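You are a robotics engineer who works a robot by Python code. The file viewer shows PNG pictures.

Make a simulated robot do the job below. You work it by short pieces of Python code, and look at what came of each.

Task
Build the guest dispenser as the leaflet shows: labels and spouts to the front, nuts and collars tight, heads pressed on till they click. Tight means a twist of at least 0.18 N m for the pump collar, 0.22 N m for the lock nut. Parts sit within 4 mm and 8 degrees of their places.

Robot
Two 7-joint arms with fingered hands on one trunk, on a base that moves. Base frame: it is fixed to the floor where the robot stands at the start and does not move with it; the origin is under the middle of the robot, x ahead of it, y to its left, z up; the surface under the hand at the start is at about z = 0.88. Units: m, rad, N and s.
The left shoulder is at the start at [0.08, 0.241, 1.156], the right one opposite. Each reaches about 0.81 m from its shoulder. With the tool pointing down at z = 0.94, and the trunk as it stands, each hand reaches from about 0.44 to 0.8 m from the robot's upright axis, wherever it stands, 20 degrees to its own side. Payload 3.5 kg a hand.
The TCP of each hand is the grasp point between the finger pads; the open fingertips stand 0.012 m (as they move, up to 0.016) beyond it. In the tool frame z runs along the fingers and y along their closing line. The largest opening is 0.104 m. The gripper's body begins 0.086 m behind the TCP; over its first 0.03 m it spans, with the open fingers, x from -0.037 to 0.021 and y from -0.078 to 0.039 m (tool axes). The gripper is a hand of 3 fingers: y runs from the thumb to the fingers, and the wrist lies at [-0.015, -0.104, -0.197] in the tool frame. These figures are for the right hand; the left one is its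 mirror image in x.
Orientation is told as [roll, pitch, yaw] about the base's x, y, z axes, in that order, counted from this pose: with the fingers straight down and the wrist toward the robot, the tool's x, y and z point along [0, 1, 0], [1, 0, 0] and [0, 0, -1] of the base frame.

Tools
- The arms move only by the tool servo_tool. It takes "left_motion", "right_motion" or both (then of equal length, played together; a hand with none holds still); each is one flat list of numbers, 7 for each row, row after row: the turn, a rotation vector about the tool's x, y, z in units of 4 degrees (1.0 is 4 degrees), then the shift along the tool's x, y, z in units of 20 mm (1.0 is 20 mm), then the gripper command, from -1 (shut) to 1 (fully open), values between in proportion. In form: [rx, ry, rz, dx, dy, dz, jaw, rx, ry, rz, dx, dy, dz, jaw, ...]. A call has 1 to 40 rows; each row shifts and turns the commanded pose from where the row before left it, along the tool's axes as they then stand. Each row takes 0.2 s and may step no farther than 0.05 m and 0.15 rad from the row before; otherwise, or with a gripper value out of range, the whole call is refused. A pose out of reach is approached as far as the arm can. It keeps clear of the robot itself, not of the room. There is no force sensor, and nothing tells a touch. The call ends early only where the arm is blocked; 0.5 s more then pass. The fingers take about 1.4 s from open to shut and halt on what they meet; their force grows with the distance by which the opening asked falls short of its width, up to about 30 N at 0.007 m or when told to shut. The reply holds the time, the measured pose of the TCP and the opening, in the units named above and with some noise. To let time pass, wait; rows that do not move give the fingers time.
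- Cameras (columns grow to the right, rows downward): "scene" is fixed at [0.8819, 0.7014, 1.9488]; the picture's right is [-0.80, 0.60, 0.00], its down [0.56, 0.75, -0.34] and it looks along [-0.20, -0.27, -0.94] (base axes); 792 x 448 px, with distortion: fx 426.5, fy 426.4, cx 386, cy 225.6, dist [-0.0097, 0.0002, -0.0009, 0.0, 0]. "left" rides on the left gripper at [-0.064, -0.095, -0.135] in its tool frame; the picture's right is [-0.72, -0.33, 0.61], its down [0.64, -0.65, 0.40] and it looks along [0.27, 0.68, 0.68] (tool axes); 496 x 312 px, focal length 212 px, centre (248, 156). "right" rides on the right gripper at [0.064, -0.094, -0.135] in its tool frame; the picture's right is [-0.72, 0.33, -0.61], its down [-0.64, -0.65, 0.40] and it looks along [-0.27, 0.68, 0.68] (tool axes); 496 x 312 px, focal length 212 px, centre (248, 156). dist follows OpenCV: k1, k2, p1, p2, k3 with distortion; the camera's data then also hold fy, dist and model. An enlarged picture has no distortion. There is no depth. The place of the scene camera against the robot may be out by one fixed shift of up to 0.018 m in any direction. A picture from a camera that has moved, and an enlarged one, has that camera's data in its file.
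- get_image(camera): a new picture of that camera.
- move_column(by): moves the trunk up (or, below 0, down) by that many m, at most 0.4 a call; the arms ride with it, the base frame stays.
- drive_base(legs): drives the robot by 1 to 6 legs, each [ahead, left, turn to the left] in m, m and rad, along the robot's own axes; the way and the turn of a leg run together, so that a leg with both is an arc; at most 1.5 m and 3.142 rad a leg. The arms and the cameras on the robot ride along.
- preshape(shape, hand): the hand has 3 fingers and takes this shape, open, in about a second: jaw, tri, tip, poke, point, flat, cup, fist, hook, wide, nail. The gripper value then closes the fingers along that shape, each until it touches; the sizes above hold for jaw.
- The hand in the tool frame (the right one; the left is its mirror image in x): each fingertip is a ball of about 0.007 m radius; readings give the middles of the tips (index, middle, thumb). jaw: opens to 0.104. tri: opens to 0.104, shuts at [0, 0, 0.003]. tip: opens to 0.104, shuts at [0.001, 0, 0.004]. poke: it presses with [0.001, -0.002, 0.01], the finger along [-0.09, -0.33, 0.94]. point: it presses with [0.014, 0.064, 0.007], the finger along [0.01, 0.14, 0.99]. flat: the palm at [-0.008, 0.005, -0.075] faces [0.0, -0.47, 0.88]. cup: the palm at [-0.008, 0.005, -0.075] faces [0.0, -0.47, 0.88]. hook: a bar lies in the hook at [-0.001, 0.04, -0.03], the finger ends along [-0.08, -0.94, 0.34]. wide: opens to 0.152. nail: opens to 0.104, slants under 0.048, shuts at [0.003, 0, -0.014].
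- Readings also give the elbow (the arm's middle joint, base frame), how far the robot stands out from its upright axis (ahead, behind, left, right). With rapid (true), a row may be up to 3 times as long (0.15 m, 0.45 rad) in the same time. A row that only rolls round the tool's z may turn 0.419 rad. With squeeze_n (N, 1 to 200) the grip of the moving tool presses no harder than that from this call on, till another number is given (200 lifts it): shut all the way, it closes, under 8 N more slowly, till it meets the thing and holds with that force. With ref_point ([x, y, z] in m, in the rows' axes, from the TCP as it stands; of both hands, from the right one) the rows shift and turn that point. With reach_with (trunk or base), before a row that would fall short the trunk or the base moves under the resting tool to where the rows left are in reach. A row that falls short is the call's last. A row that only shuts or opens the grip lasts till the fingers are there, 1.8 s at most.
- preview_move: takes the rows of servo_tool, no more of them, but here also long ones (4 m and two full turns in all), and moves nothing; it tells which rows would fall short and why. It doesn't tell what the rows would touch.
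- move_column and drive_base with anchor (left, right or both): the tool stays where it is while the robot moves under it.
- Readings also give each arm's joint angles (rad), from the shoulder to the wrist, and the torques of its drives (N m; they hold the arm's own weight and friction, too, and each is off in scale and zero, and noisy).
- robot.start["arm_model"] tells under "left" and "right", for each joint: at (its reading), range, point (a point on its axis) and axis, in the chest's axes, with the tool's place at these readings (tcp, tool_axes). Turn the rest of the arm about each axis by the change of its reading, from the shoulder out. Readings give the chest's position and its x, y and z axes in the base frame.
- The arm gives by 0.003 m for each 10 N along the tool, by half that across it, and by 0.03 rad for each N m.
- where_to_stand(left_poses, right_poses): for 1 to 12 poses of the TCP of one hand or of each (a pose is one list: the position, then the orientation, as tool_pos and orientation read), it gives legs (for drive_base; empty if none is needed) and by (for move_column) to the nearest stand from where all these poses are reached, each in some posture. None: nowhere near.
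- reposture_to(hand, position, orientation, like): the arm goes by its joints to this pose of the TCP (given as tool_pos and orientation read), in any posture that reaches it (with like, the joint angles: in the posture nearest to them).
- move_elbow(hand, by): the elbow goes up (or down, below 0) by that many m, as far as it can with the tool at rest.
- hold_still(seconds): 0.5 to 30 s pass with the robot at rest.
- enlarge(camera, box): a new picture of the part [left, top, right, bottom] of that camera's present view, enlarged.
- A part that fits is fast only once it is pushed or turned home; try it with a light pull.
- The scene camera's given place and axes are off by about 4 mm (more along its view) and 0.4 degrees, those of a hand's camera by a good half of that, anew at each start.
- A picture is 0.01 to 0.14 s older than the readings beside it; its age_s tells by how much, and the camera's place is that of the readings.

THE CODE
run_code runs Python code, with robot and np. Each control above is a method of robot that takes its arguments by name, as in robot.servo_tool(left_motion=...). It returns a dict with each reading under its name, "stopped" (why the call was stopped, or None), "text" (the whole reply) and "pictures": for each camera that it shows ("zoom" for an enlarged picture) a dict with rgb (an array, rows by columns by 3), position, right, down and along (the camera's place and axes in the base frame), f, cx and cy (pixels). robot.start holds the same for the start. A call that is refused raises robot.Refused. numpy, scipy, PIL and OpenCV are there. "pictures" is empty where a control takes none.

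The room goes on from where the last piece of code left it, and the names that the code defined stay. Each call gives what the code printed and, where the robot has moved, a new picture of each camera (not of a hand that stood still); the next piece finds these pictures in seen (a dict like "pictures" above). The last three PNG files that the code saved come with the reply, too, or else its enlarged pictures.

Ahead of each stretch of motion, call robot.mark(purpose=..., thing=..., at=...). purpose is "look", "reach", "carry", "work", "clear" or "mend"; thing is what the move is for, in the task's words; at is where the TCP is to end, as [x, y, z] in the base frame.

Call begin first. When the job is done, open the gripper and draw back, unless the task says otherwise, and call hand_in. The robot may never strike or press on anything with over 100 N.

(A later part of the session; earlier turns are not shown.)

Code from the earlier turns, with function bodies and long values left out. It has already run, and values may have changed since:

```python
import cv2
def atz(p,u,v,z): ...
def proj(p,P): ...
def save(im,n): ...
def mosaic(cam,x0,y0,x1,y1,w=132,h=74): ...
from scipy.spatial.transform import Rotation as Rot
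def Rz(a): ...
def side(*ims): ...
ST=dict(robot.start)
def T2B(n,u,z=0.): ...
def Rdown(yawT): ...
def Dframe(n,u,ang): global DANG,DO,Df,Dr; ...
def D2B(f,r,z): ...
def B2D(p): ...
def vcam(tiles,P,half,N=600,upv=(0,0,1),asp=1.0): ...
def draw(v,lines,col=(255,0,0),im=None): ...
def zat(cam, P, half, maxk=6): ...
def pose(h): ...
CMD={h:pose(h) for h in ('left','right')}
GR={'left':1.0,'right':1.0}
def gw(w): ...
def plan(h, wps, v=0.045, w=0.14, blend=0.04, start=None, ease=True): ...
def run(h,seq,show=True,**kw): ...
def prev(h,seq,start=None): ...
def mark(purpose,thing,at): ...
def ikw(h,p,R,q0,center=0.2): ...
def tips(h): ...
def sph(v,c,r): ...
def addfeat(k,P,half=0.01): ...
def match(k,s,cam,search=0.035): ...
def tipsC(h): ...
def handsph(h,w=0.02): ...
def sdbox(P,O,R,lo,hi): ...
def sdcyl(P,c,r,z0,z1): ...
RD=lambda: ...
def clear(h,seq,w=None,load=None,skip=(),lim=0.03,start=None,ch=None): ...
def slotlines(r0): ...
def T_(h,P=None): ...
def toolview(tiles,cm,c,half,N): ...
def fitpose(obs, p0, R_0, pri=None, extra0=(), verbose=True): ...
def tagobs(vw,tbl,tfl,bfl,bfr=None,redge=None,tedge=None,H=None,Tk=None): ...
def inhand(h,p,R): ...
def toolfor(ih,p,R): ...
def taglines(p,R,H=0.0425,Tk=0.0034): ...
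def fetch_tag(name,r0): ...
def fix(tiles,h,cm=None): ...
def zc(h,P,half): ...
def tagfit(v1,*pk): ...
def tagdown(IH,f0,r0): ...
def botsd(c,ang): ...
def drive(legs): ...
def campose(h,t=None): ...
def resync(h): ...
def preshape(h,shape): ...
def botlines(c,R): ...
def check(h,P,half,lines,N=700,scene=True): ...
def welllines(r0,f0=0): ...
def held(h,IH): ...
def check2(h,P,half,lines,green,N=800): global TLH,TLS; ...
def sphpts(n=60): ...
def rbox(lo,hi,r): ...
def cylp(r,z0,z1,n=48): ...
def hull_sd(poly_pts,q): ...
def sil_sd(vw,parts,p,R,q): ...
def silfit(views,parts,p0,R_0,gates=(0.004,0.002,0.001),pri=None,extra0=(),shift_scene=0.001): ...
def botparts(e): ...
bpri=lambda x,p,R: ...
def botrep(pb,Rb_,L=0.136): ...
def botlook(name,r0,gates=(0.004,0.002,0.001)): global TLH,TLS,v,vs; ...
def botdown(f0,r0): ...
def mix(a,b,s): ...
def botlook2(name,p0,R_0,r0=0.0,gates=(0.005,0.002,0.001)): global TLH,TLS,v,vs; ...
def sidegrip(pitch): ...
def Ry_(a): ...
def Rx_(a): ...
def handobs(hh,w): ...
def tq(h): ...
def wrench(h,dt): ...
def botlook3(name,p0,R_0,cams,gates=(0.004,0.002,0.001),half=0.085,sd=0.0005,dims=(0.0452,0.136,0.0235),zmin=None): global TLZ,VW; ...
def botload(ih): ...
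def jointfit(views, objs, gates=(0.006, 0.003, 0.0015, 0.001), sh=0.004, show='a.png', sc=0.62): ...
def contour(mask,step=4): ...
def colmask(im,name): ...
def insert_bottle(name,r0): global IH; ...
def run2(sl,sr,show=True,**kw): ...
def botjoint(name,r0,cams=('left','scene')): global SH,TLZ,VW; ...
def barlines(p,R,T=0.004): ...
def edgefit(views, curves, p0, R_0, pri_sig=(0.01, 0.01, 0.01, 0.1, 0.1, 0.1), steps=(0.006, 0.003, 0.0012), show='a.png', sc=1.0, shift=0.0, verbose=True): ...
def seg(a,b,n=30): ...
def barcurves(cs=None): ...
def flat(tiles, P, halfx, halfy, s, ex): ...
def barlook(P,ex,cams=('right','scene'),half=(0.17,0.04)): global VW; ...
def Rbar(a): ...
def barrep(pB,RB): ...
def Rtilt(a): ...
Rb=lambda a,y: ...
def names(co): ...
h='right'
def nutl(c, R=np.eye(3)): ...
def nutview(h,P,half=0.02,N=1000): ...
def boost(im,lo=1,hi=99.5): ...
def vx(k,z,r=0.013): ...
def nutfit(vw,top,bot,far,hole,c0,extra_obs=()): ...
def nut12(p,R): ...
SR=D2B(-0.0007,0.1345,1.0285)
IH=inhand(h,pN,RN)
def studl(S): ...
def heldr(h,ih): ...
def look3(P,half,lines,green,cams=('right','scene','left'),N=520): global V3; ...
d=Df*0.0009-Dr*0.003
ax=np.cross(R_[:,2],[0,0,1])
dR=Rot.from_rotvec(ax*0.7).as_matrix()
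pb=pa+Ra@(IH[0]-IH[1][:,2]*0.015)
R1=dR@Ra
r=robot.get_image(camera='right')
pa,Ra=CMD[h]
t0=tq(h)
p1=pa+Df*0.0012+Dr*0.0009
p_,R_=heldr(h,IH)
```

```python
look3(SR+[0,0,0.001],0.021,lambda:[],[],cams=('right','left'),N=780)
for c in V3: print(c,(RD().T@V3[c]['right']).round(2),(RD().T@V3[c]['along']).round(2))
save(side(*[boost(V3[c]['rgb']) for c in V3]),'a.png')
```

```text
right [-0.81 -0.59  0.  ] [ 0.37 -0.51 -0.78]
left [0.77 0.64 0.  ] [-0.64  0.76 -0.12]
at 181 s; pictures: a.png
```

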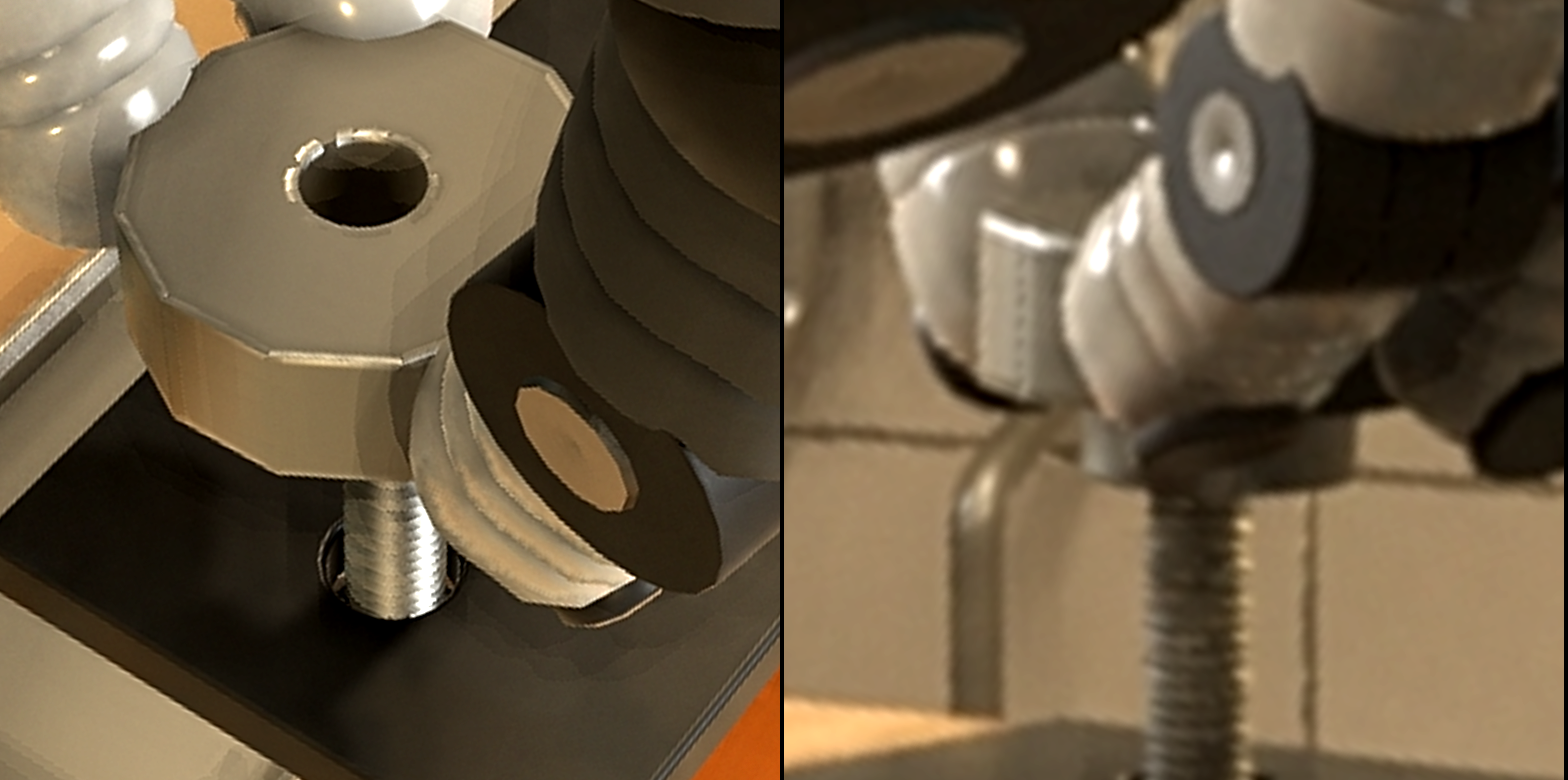

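```python
vn=V3['right']
pN,RN=nutfit(vn,{0:(116,215),1:(160,302),2:(268,358),3:(402,366)},{0:(126,335),1:(172,419),2:(276,473),3:(405,480)},{-1:(130,134),-2:(197,62),-3:(305,22),-4:(455,22),-5:(552,72)},(364,181),SR+[0,0,0.014])
print(B2D(pN).round(4),B2D(pN-RN[:,2]*0.015).round(4))
vsn=vcam(zat('scene',SR+[0,0,0.008],0.025),SR+[0,0,0.008],0.025,780,upv=-Df)
def barl(): return [np.array([D2B(f,r,1.0105) for f,r in ((-0.0215,0.10),(-0.0215,0.148),(0.0205,0.148),(0.0205,0.10))])]
save(side(draw(vn,nut12(pN,RN),im=draw(vn,studl(SR)+barl(),(0,255,0),im=boost(vn['rgb']))),draw(vsn,nut12(pN,RN),im=draw(vsn,studl(SR)+barl(),(0,255,0),im=boost(vsn['rgb'])))),'a.png')
```

```text
fit mm [ 1.11 -2.16  1.67] deg [ 4.88  0.68 -0.42] extra [0.15] sd [0.16 1.01 1.13] [0.83 0.78 0.45] res [-1.7  1.3 -0.4  0.6  0.   0.2  0.9 -0.3 -1.  -0.  -0.3 -0.1  0.2 -0.1
  1.1 -0.3 -0.1 -1.   1.9 -0.6  3.1  0.1 -2.3  1.  -0.8 -0.2 -0.7 -0.5
  0.5]
in tool: centre [ 1.87  0.85 -6.19] axis [-0.042  0.107 -0.993] tilt 4.9 T [0.9006 0.1396 1.0442]
[0.0016 0.1338 1.0442] [6.0000e-04 1.3460e-01 1.0292e+00]
at 181 s; pictures: a.png
```

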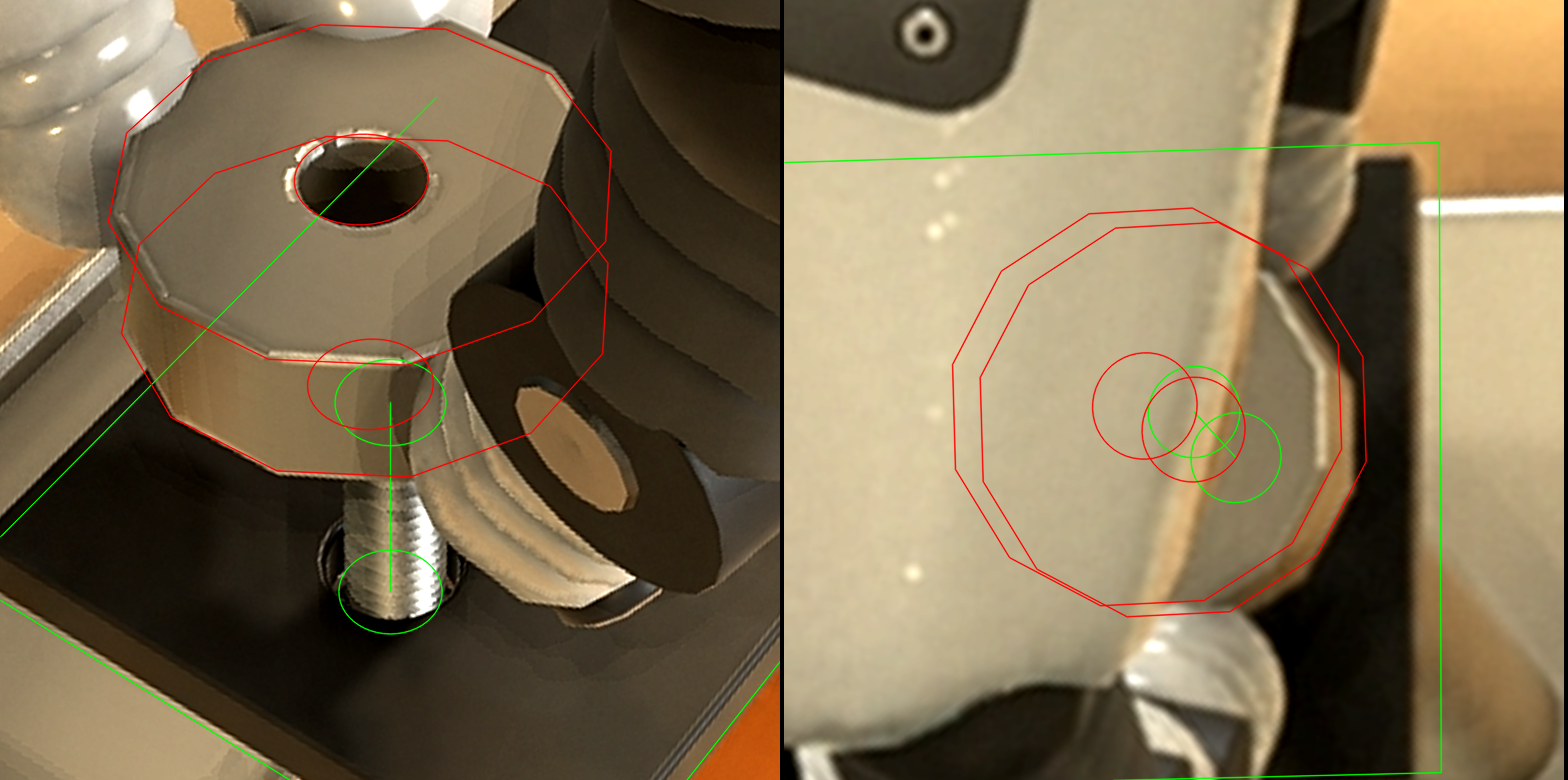

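```python
pa,Ra=CMD[h]; t0=tq(h)
nc=np.array([0.001,0.001,0.0])   # nut axis in the tool
def about(p,R,deg,dz=0,c=None):
    c=p+R@nc if c is None else c; Q=Rz(deg); return c+Q@(p-c)+[0,0,dz],Q@R
p1=pa-Df*0.0018+Dr*0.0002
mark('work','lock nut',p1)
run(h,[(*about(pa+(p1-pa)*0.5,Ra,-3),GR[h]),(*about(p1,Ra,-6),GR[h]),(*about(p1,Ra,-10),GR[h])])
print(wrench(h,tq(h)-t0),ST['right_fingertips'])
look3(SR+[0,0,0.001],0.025,lambda:nut12(*heldr(h,IH)),studl(SR))
p_,R_=heldr(h,IH); print(B2D(p_).round(4),B2D(p_-R_[:,2]*0.015).round(4))
```

```text
t 182.4 right T [0.8965 0.1406 1.0359] D [-0.0026  0.1343  1.0359] oriT [ -1.3  -1.5 -38. ] w 0.021 | err mm [-0.7  1.7 -2.1] deg [-0.24 -0.02 -0.04] 
   q [1.236, 0.995, -1.012, 1.405, 1.991, -1.73, -1.562] tq [10.92, 4.71, 4.85, 1.1, 0.48, 0.05, -0.05] el [1.01 0.38 1.2 ] chest z 1.2602 stopped: None
(array([ 0.6, -0.9, -2.4]), array([0.23, 0.2 , 0.09])) [[0.0078, 0.0186, 0.0037], [-0.0092, 0.0169, 0.0045], [-0.0002, -0.0168, 0.0021]]
[-9.000e-04  1.343e-01  1.040e+00] [-1.000e-03  1.345e-01  1.025e+00]
at 182 s; pictures: scene, right, a.png
```

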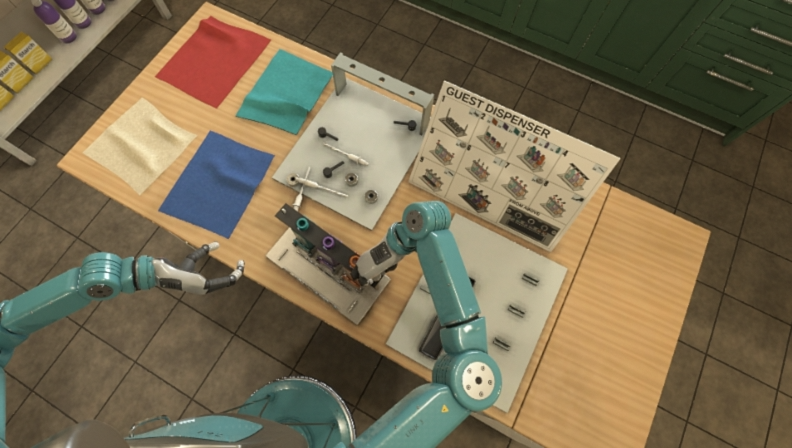

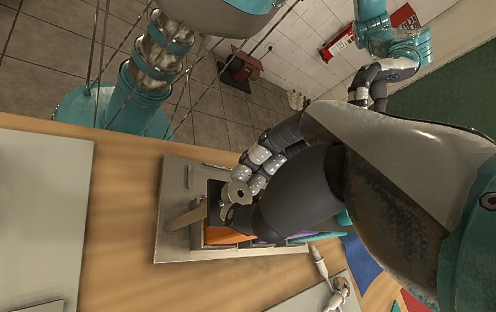

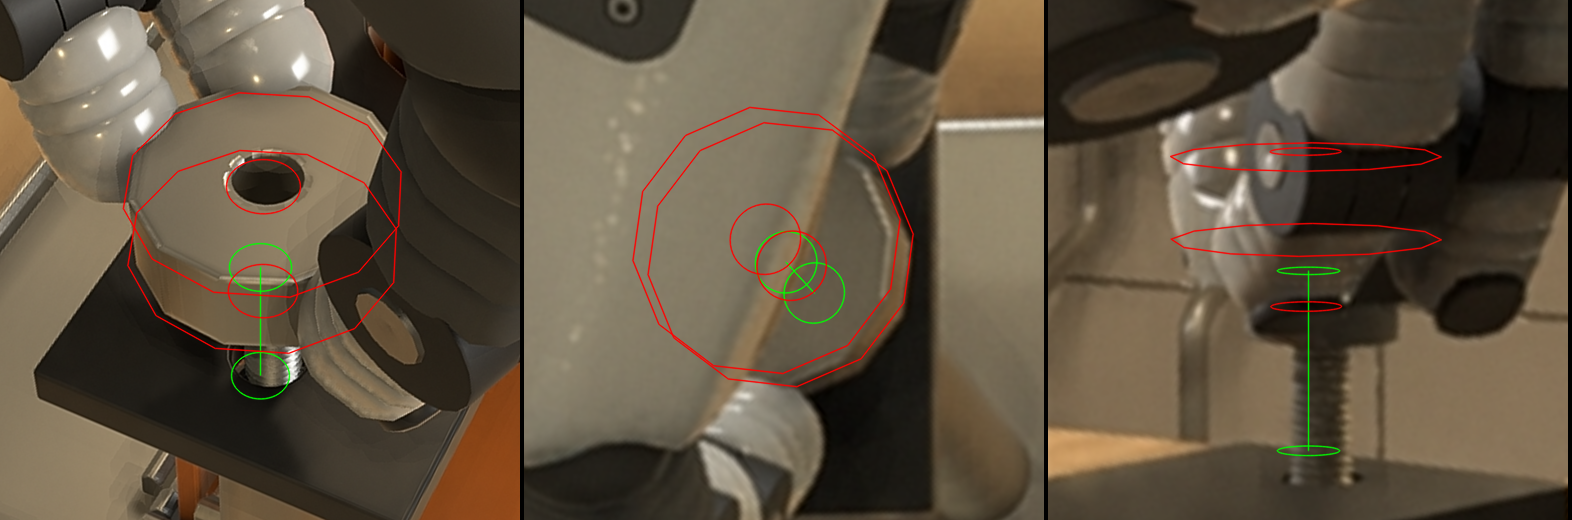

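```python
def holepos(h):
    # centre of the nut's dark hole in a fixed view of the tool frame (mm, right/down)
    p,R=CMD[h]; P=p+R@np.array([0.001,0.001,-0.004]); vw=vcam(fix(zat(h,P,0.02),h),P,0.02,400,upv=-R[:,2])
    return vw
def shiftpx(a,b,box=(150,160,250,240)):
    ga=cv2.cvtColor(a['rgb'],cv2.COLOR_RGB2GRAY); gb=cv2.cvtColor(b['rgb'],cv2.COLOR_RGB2GRAY)
    m=cv2.matchTemplate(gb,ga[box[1]:box[3],box[0]:box[2]],cv2.TM_CCOEFF_NORMED); j=np.unravel_index(m.argmax(),m.shape)
    return np.array([j[1]-box[0],j[0]-box[1]])*0.1,m.max()
a0=holepos(h); t0=tq(h); ims=[a0['rgb']]
mark('carry','lock nut',CMD[h][0]-[0,0,0.008])
for i in range(4):
    pa,Ra=CMD[h]; run(h,[(pa-[0,0,0.0025],Ra,GR[h])],show=False)
    a1=holepos(h); sh,sc=shiftpx(a0,a1); F=wrench(h,tq(h)-t0)[0]; ims.append(a1['rgb'])
    print(i,B2D(pose(h)[0]).round(4),sh,round(sc,2),F)
    if sh[1]<-0.5 or F[2]>4: break
save(side(*ims),'b.png')
look3(SR+[0,0,-0.004],0.025,lambda:nut12(*heldr(h,IH)),studl(SR))
```

```text
0 [-0.0034  0.1341  1.0341] [-0.1  0.2] 0.98 [-0.5 -0.1 -0.2]
1 [-0.0032  0.1338  1.0307] [-0.6 -0.1] 0.98 [-0.   0.2 -0.3]
2 [-0.0027  0.1339  1.0306] [-0.2  0.4] 0.98 [0.3 0.7 0.4]
3 [-0.0036  0.133   1.026 ] [-0.5  0.4] 0.64 [ 0.2  1.7 -1.1]
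at 185 s; pictures: scene, right, a.png
```

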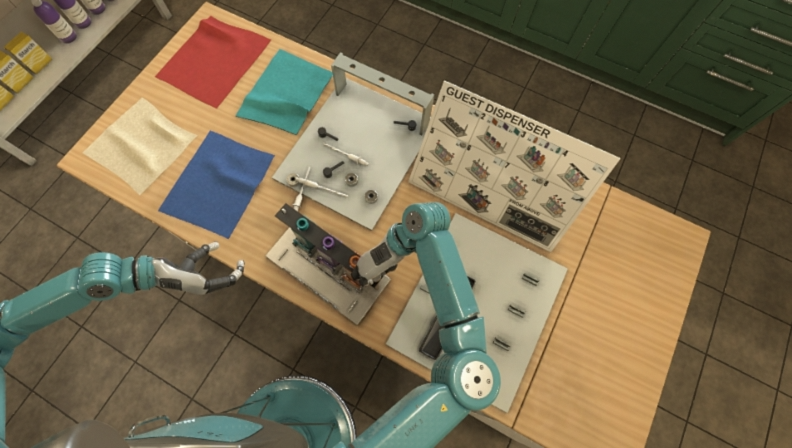

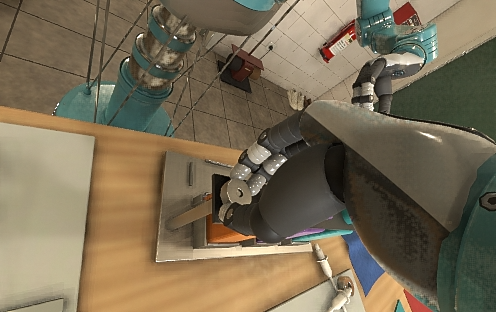

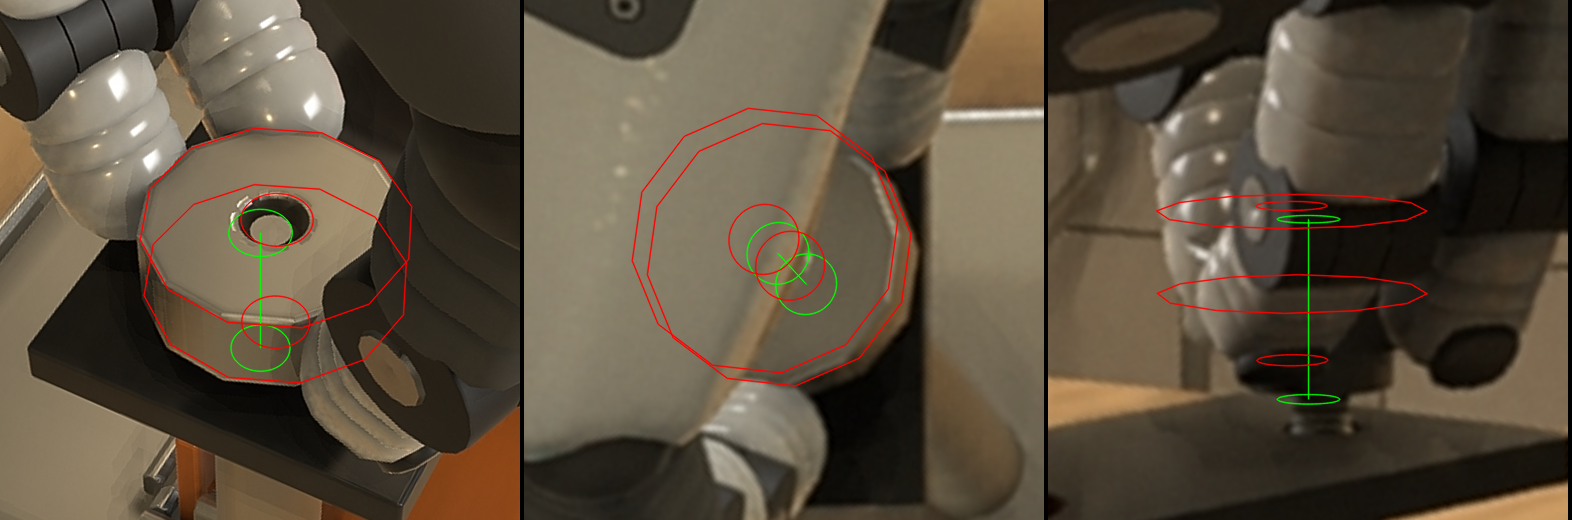

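```python
t0=tq(h); a0=holepos(h)
pa,Ra=CMD[h]; mark('carry','lock nut',pa-[0,0,0.002])
run(h,[(pa+Df*0.0007+Dr*0.0004-[0,0,0.002],Ra,GR[h])])
a1=holepos(h); print(shiftpx(a0,a1,box=(60,140,160,260)),wrench(h,tq(h)-t0))
look3(SR+[0,0,-0.008],0.022,lambda:[],[],cams=('right','left'),N=780)
```

```text
t 186.1 right T [0.8963 0.1404 1.0241] D [-0.0027  0.1341  1.0241] oriT [ -1.3  -1.4 -37.8] w 0.0195 | err mm [-1.6  1.3 -1.9] deg [-0.21  0.1   0.13] 
   q [1.215, 0.991, -1.014, 1.398, 1.981, -1.714, -1.583] tq [10.65, 3.91, 4.31, 1.02, 0.32, -0.03, 0.0] el [1.02 0.38 1.19] chest z 1.2602 stopped: None
(array([0.6, 0.1]), np.float32(0.9625472)) (array([-0.5, -1.2,  2.2]), array([0.04, 0.11, 0.01]))
at 186 s; pictures: scene, a.png
```

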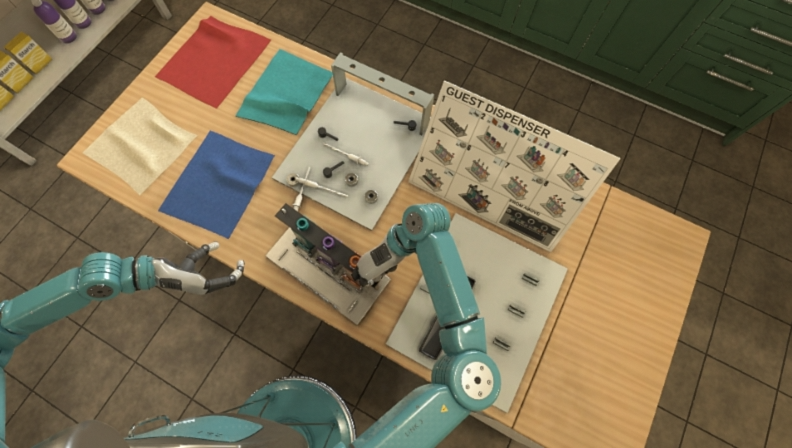

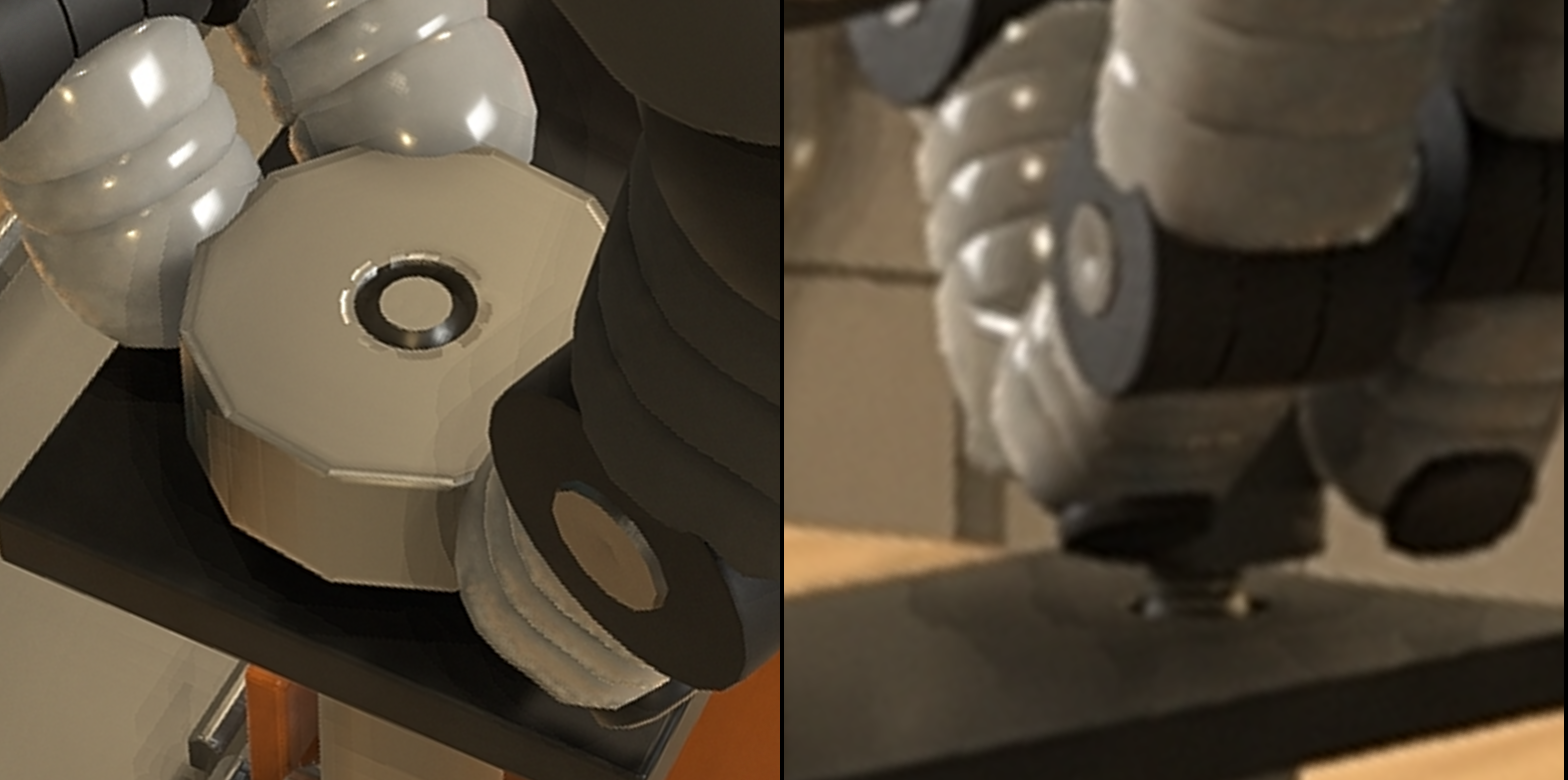

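```python
def yawof(R): y=R[:,1]; return (np.degrees(np.arctan2(y[1],y[0]))-24.5)%360
def twist(h,deg,dz=0,step=8.0,g=None,c=None,shift=np.zeros(3),**kw):
    pa,Ra=CMD[h]; n=int(np.ceil(abs(deg)/step))
    seq=[]
    for i in range(1,n+1):
        p,R=about(pa,Ra,deg*i/n,dz*i/n,c); seq.append((p+shift*i/n,R,GR[h] if g is None else g))
    return run(h,seq,**kw)
t0=tq(h); mark('work','lock nut',CMD[h][0])
twist(h,-82,-0.001)
print(yawof(CMD[h][1]),ST['right_fingertips'])
look3(SR+[0,0,-0.008],0.022,lambda:[],[],cams=('right','left'),N=780)
```

```text
t 188.9 right T [0.8971 0.1414 1.0227] D [-0.0021  0.1352  1.0227] oriT [  -1.    -1.5 -120. ] w 0.0196 | err mm [-1.9  0.7 -2.3] deg [-0.13 -0.05  0.03] 
   q [1.052, 1.429, -1.051, 2.096, 1.37, -0.873, 0.112] tq [8.41, 5.89, 6.1, 0.47, -0.17, 1.05, 0.05] el [1.09 0.48 1.23] chest z 1.2581 stopped: None
240.0135124601583 [[0.0079, 0.0172, 0.0043], [-0.0089, 0.0157, 0.0039], [0.0, -0.0176, 0.0034]]
at 189 s; pictures: scene, right, a.png
```

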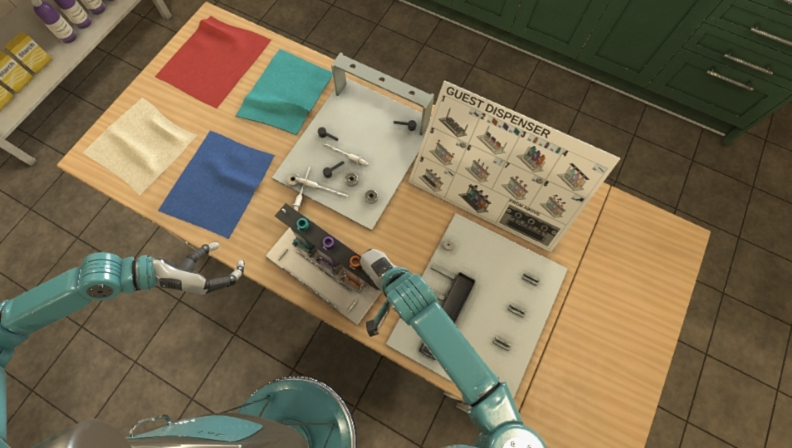

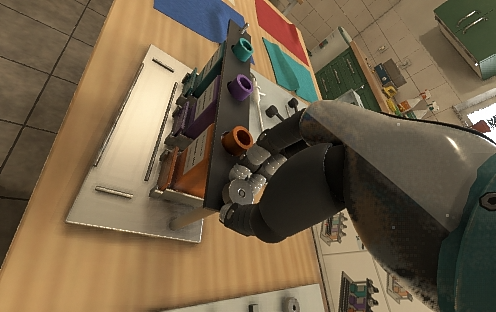

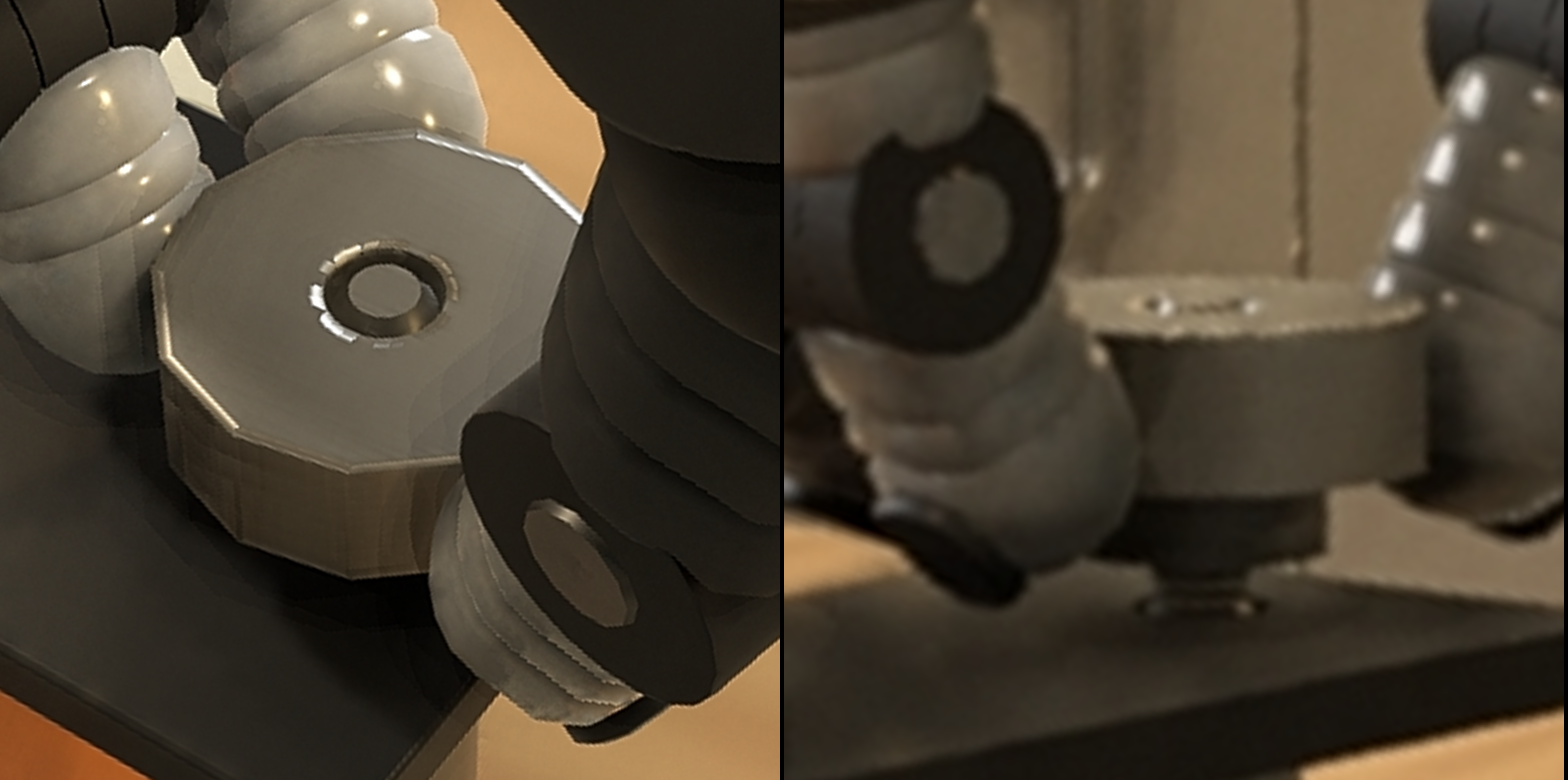

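```python
HV=[]
def sidev(S,half=0.016,N=640):
    P=S+[0,0,-0.010]; cm=globals().get('LCM'); return vcam(fix(zat('left',P,half),'left'),P,half,N)
def topv(h,half=0.018,N=640):
    p,R=CMD[h]; P=p+R@np.array([0.001,0.001,-0.002]); return vcam(fix(zat(h,P,half),h),P,half,N)
HV.append((sidev(SR),topv(h)))
mark('work','lock nut',CMD[h][0])
twist(h,-84,0)
HV.append((sidev(SR),topv(h)))
print(yawof(CMD[h][1]),ST['right_fingertips'])
save(np.vstack([side(*[boost(x[0]['rgb']) for x in HV]),side(*[boost(x[1]['rgb']) for x in HV])]),'a.png')
```

```text
t 191.5 right T [0.8999 0.1418 1.0243] D [7.0000e-04 1.3590e-01 1.0243e+00] oriT [ -1.3  -1.5 155.9] w 0.0204 | err mm [-0.8  2.  -0.7] deg [ 0.17  0.07 -0.08] 
   q [1.108, 0.984, -1.065, 2.206, 0.689, -2.026, 1.801] tq [10.05, 4.77, 4.62, 0.76, -0.6, -0.2, 0.05] el [1.02 0.38 1.17] chest z 1.2579 stopped: None
156.0135124601583 [[0.0079, 0.0172, 0.0043], [-0.0073, 0.0176, 0.0043], [-0.0002, -0.0179, 0.0023]]
at 191 s; pictures: scene, right, a.png
```

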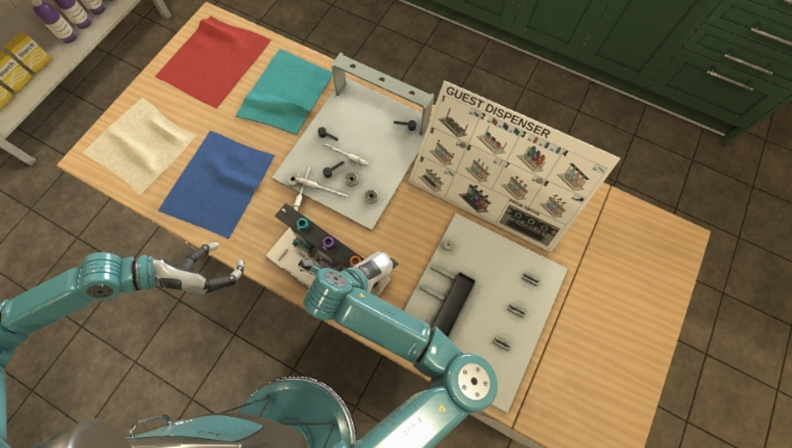

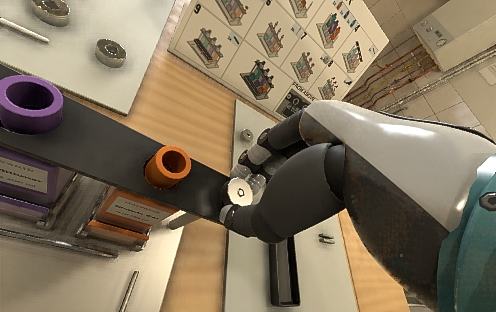

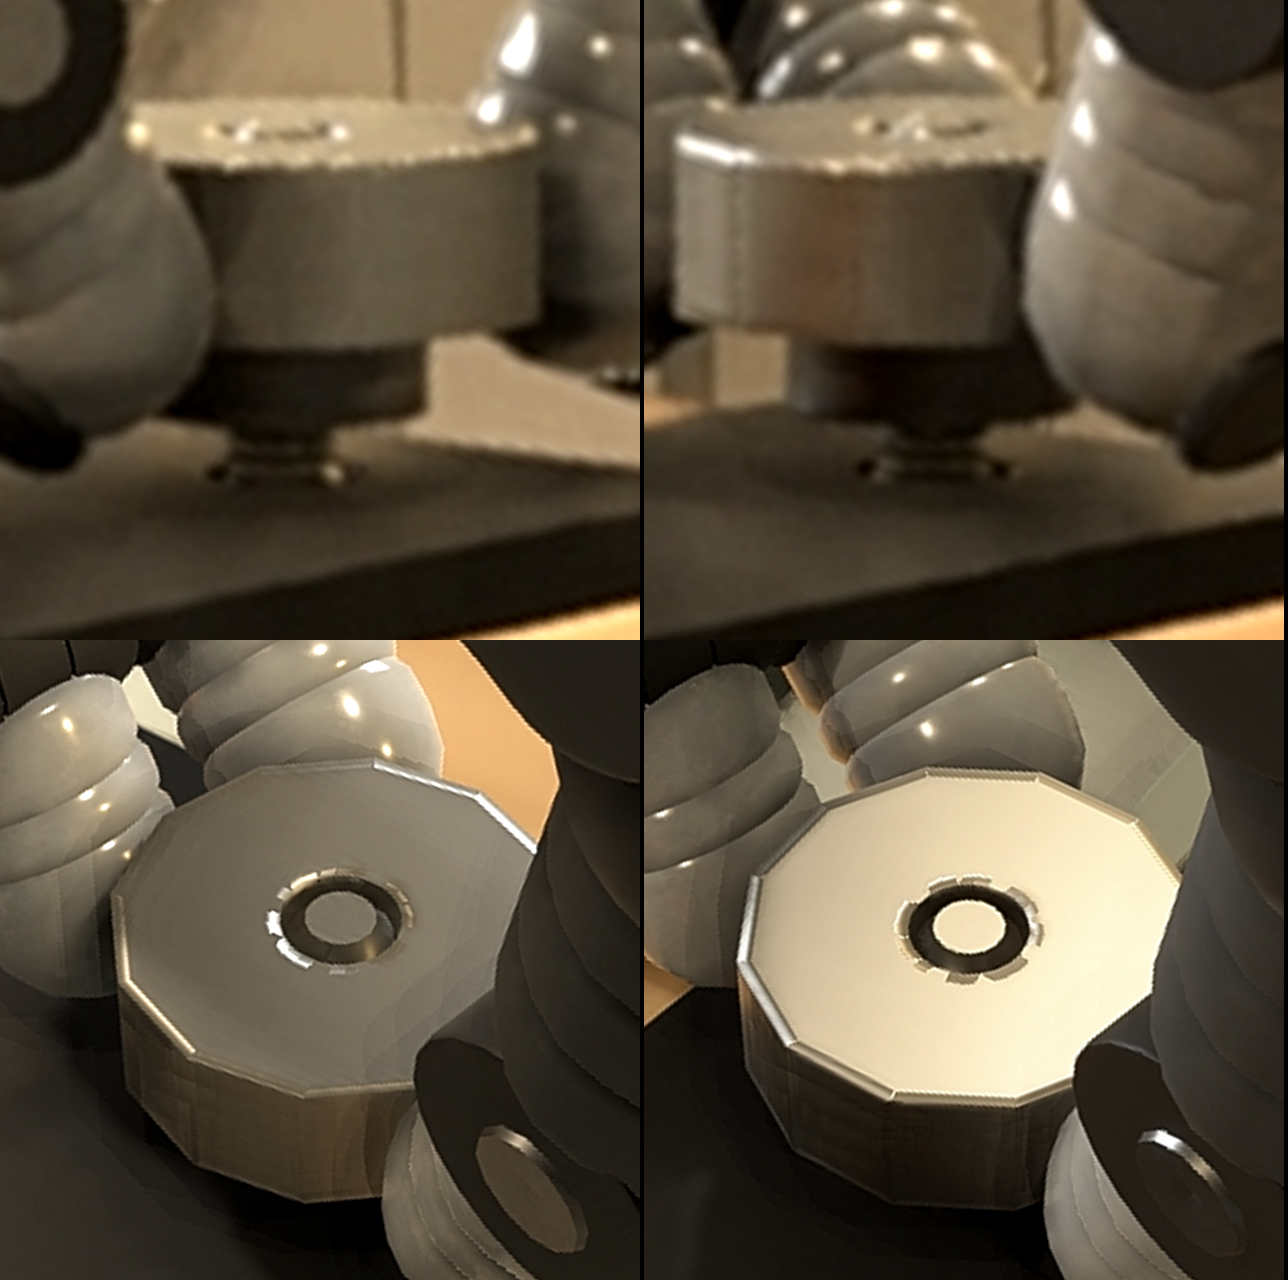

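```python
def unwarp(vw,uv,z,half=0.015,N=750):
    c=atz(vw,*uv,z); g=np.linspace(-half,half,N); X,Y=np.meshgrid(g,g); P=c+X[...,None]*Dr+Y[...,None]*Df
    q=proj(vw,P.reshape(-1,3)).reshape(N,N,2).astype(np.float32); return cv2.remap(vw['rgb'],q[...,0].copy(),q[...,1].copy(),cv2.INTER_CUBIC)
save(np.vstack([side(boost(unwarp(HV[0][1],(341,280),1.0285)),boost(unwarp(HV[1][1],(325,288),1.0285))),side(boost(unwarp(HV[0][1],(341,280),1.0285,0.0055)),boost(unwarp(HV[1][1],(325,288),1.0285,0.0055)))]),'a.png')
```

```text
at 191 s; pictures: a.png
```

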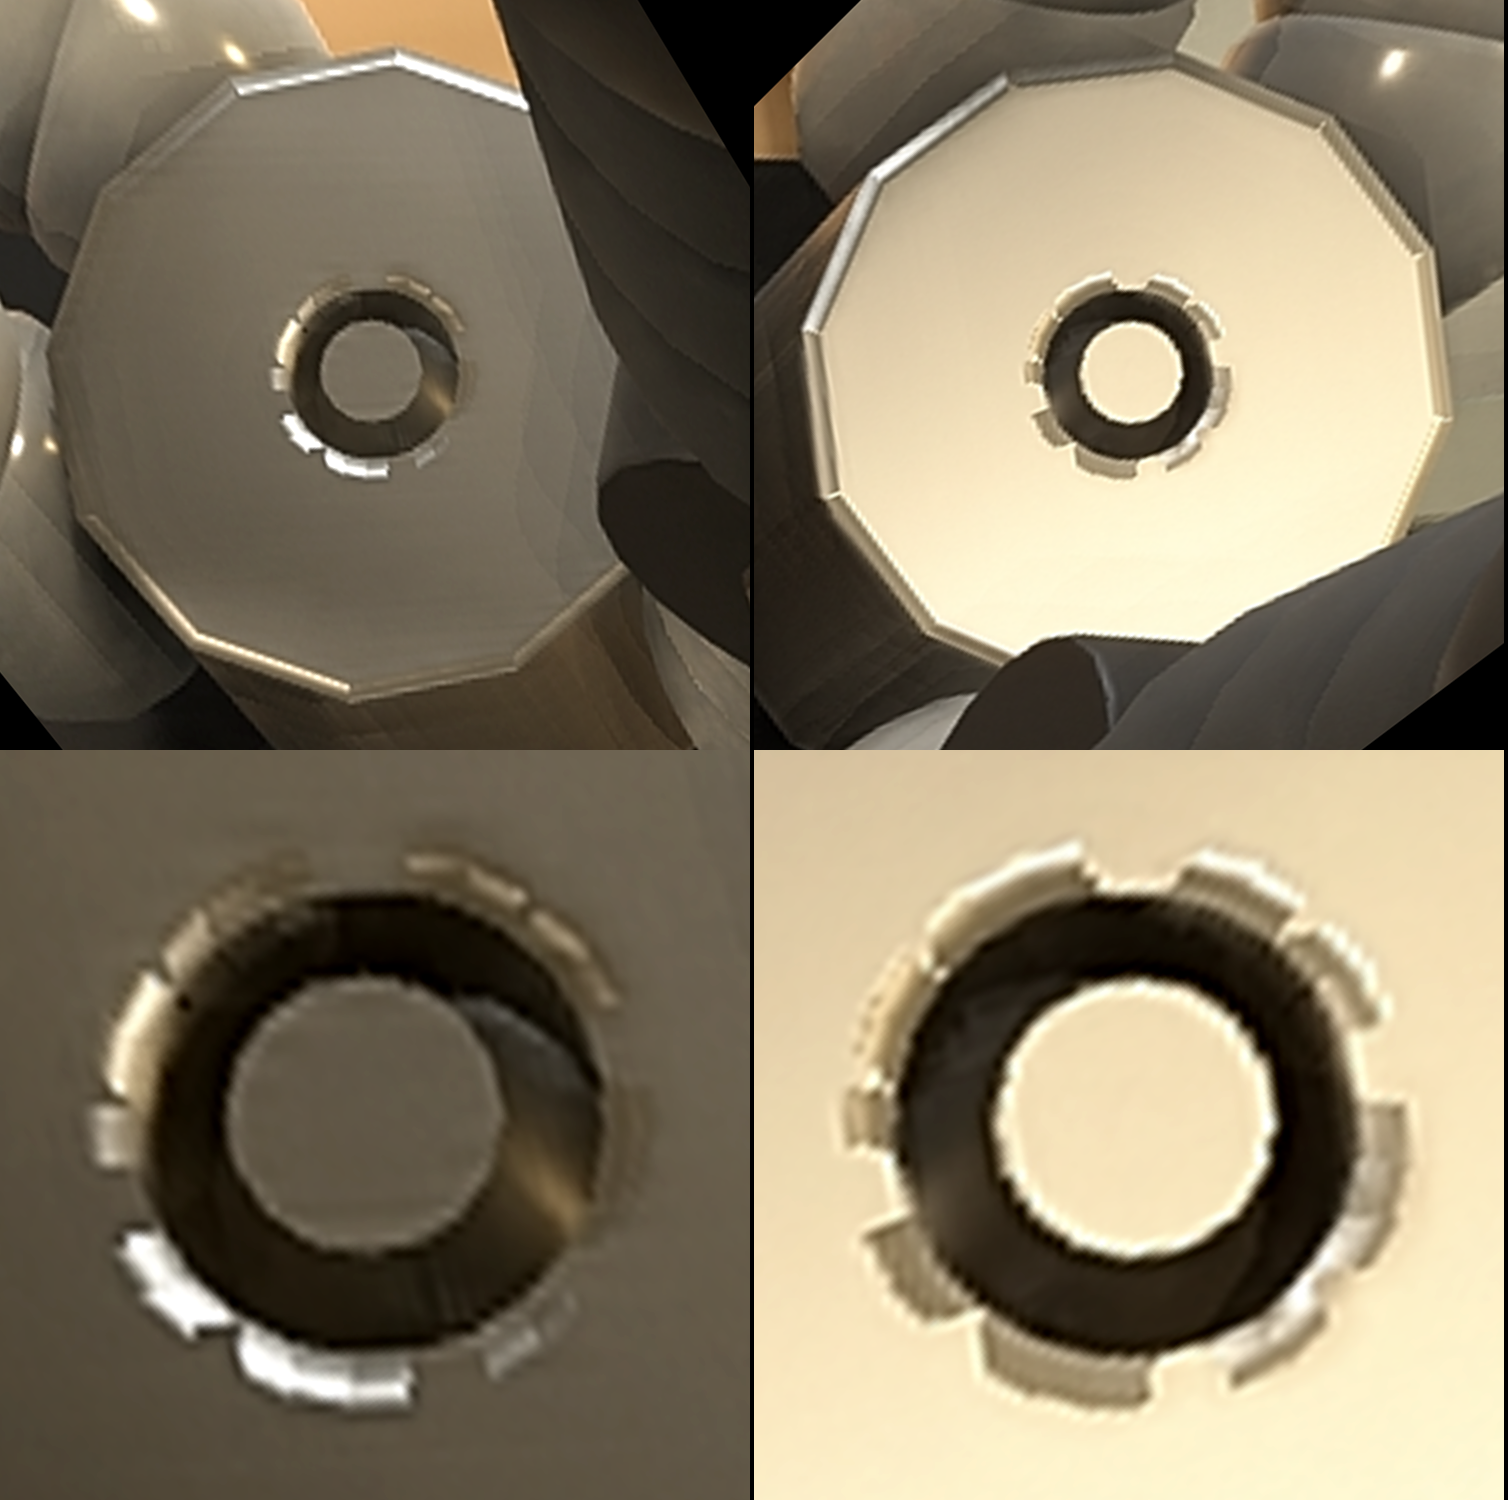

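```python
r=robot.enlarge(camera='scene',box=[410,120,542,194]); a=r['pictures']['zoom']['rgb']
t=mosaic('right',160,0,400,125,w=83,h=52)
Pl=T2B(0.53,0.25,1.0)
vl_=vcam(t,Pl,0.2,1500,asp=0.6)
save(vl_['rgb'],'a.png')
```

```text
at 191 s; pictures: a.png
```

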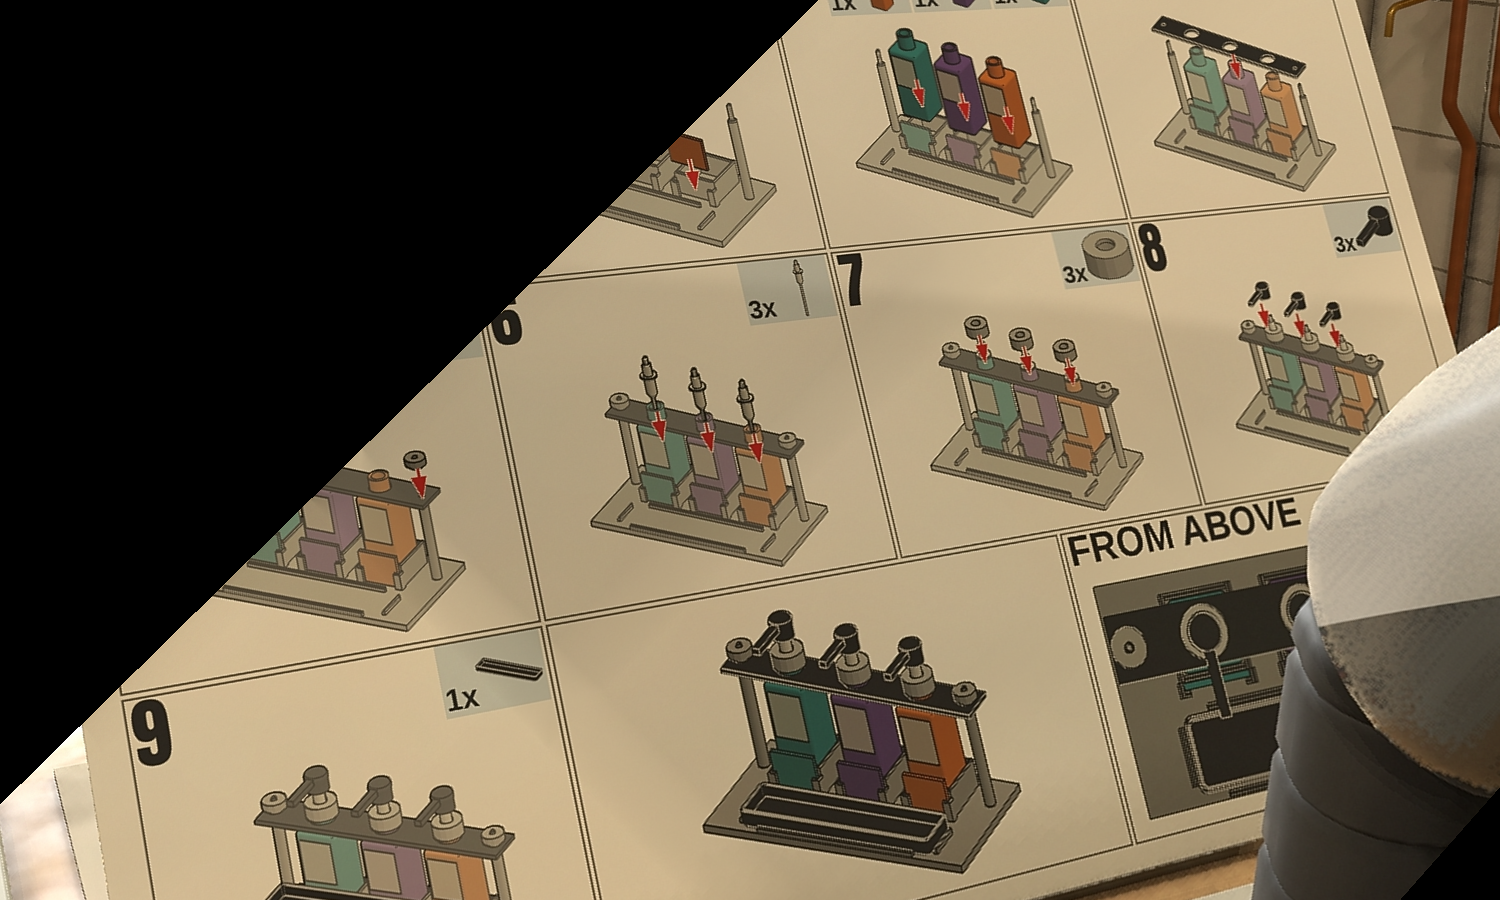

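```python
pa,Ra=CMD[h]; CMD[h]=(pa+T2B(-0.0014,0.0013,-0.0016)-T2B(0,0,0),Ra)
SRx=D2B(0.0,0.1342,1.0285)
def rollto(h,yaw,step=17.0,g=None,**kw):
    pa,Ra=CMD[h]; d=yaw-yawof(Ra); n=int(np.ceil(abs(d)/step))+1
    u=np.r_[0.5,np.ones(n-2),0.5] if n>2 else np.ones(n); c=np.cumsum(u)/u.sum()
    return [(pa,Ra@Rot.from_rotvec([0,0,-np.radians(d*x)]).as_matrix(),GR[h] if g is None else g) for x in c]
mark('work','lock nut',SRx)
pa,Ra=CMD[h]; p1=SRx.copy(); p1[2]=1.0268
run(h,[(pa,Ra,gw(0.040))],show=False)
run(h,[(p1,Rdown(163),gw(0.040))],show=False) if False else None
s0=[(p1,Rdown(163),gw(0.040))]
keep=CMD[h]; CMD[h]=s0[0][:2]; s1=rollto(h,332); CMD[h]=keep
prev(h,s0+s1)
run(h,s0+s1)
HV.append((sidev(SR),topv(h)))
print(ST['right_fingertips'])
save(np.vstack([side(*[boost(x[0]['rgb']) for x in HV[-2:]]),side(*[boost(x[1]['rgb']) for x in HV[-2:]])]),'a.png')
```

```text
12 rows: every row is in reach
right fingertips at the last pose, as now bent (base frame): [[0.787, 0.507, 1.022], [0.786, 0.49, 1.022], [0.732, 0.502, 1.023]]
t 195.7 right T [0.8992 0.1405 1.0261] D [2.0000e-04 1.3460e-01 1.0261e+00] oriT [ -0.2  -0.1 -27.7] w 0.0383 | err mm [ 0.2  0.4 -0.7] deg [-0.24 -0.1   0.29] 
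   q [1.244, 0.925, -1.023, 1.356, 1.936, -1.84, -1.691] tq [12.08, 3.13, 4.31, 1.04, 0.27, -0.07, 0.04] el [1.01 0.36 1.19] chest z 1.26 stopped: None
[[0.0084, 0.0268, 0.0042], [-0.0079, 0.0267, 0.0044], [0.0006, -0.0284, 0.0024]]
at 196 s; pictures: scene, right, a.png
```

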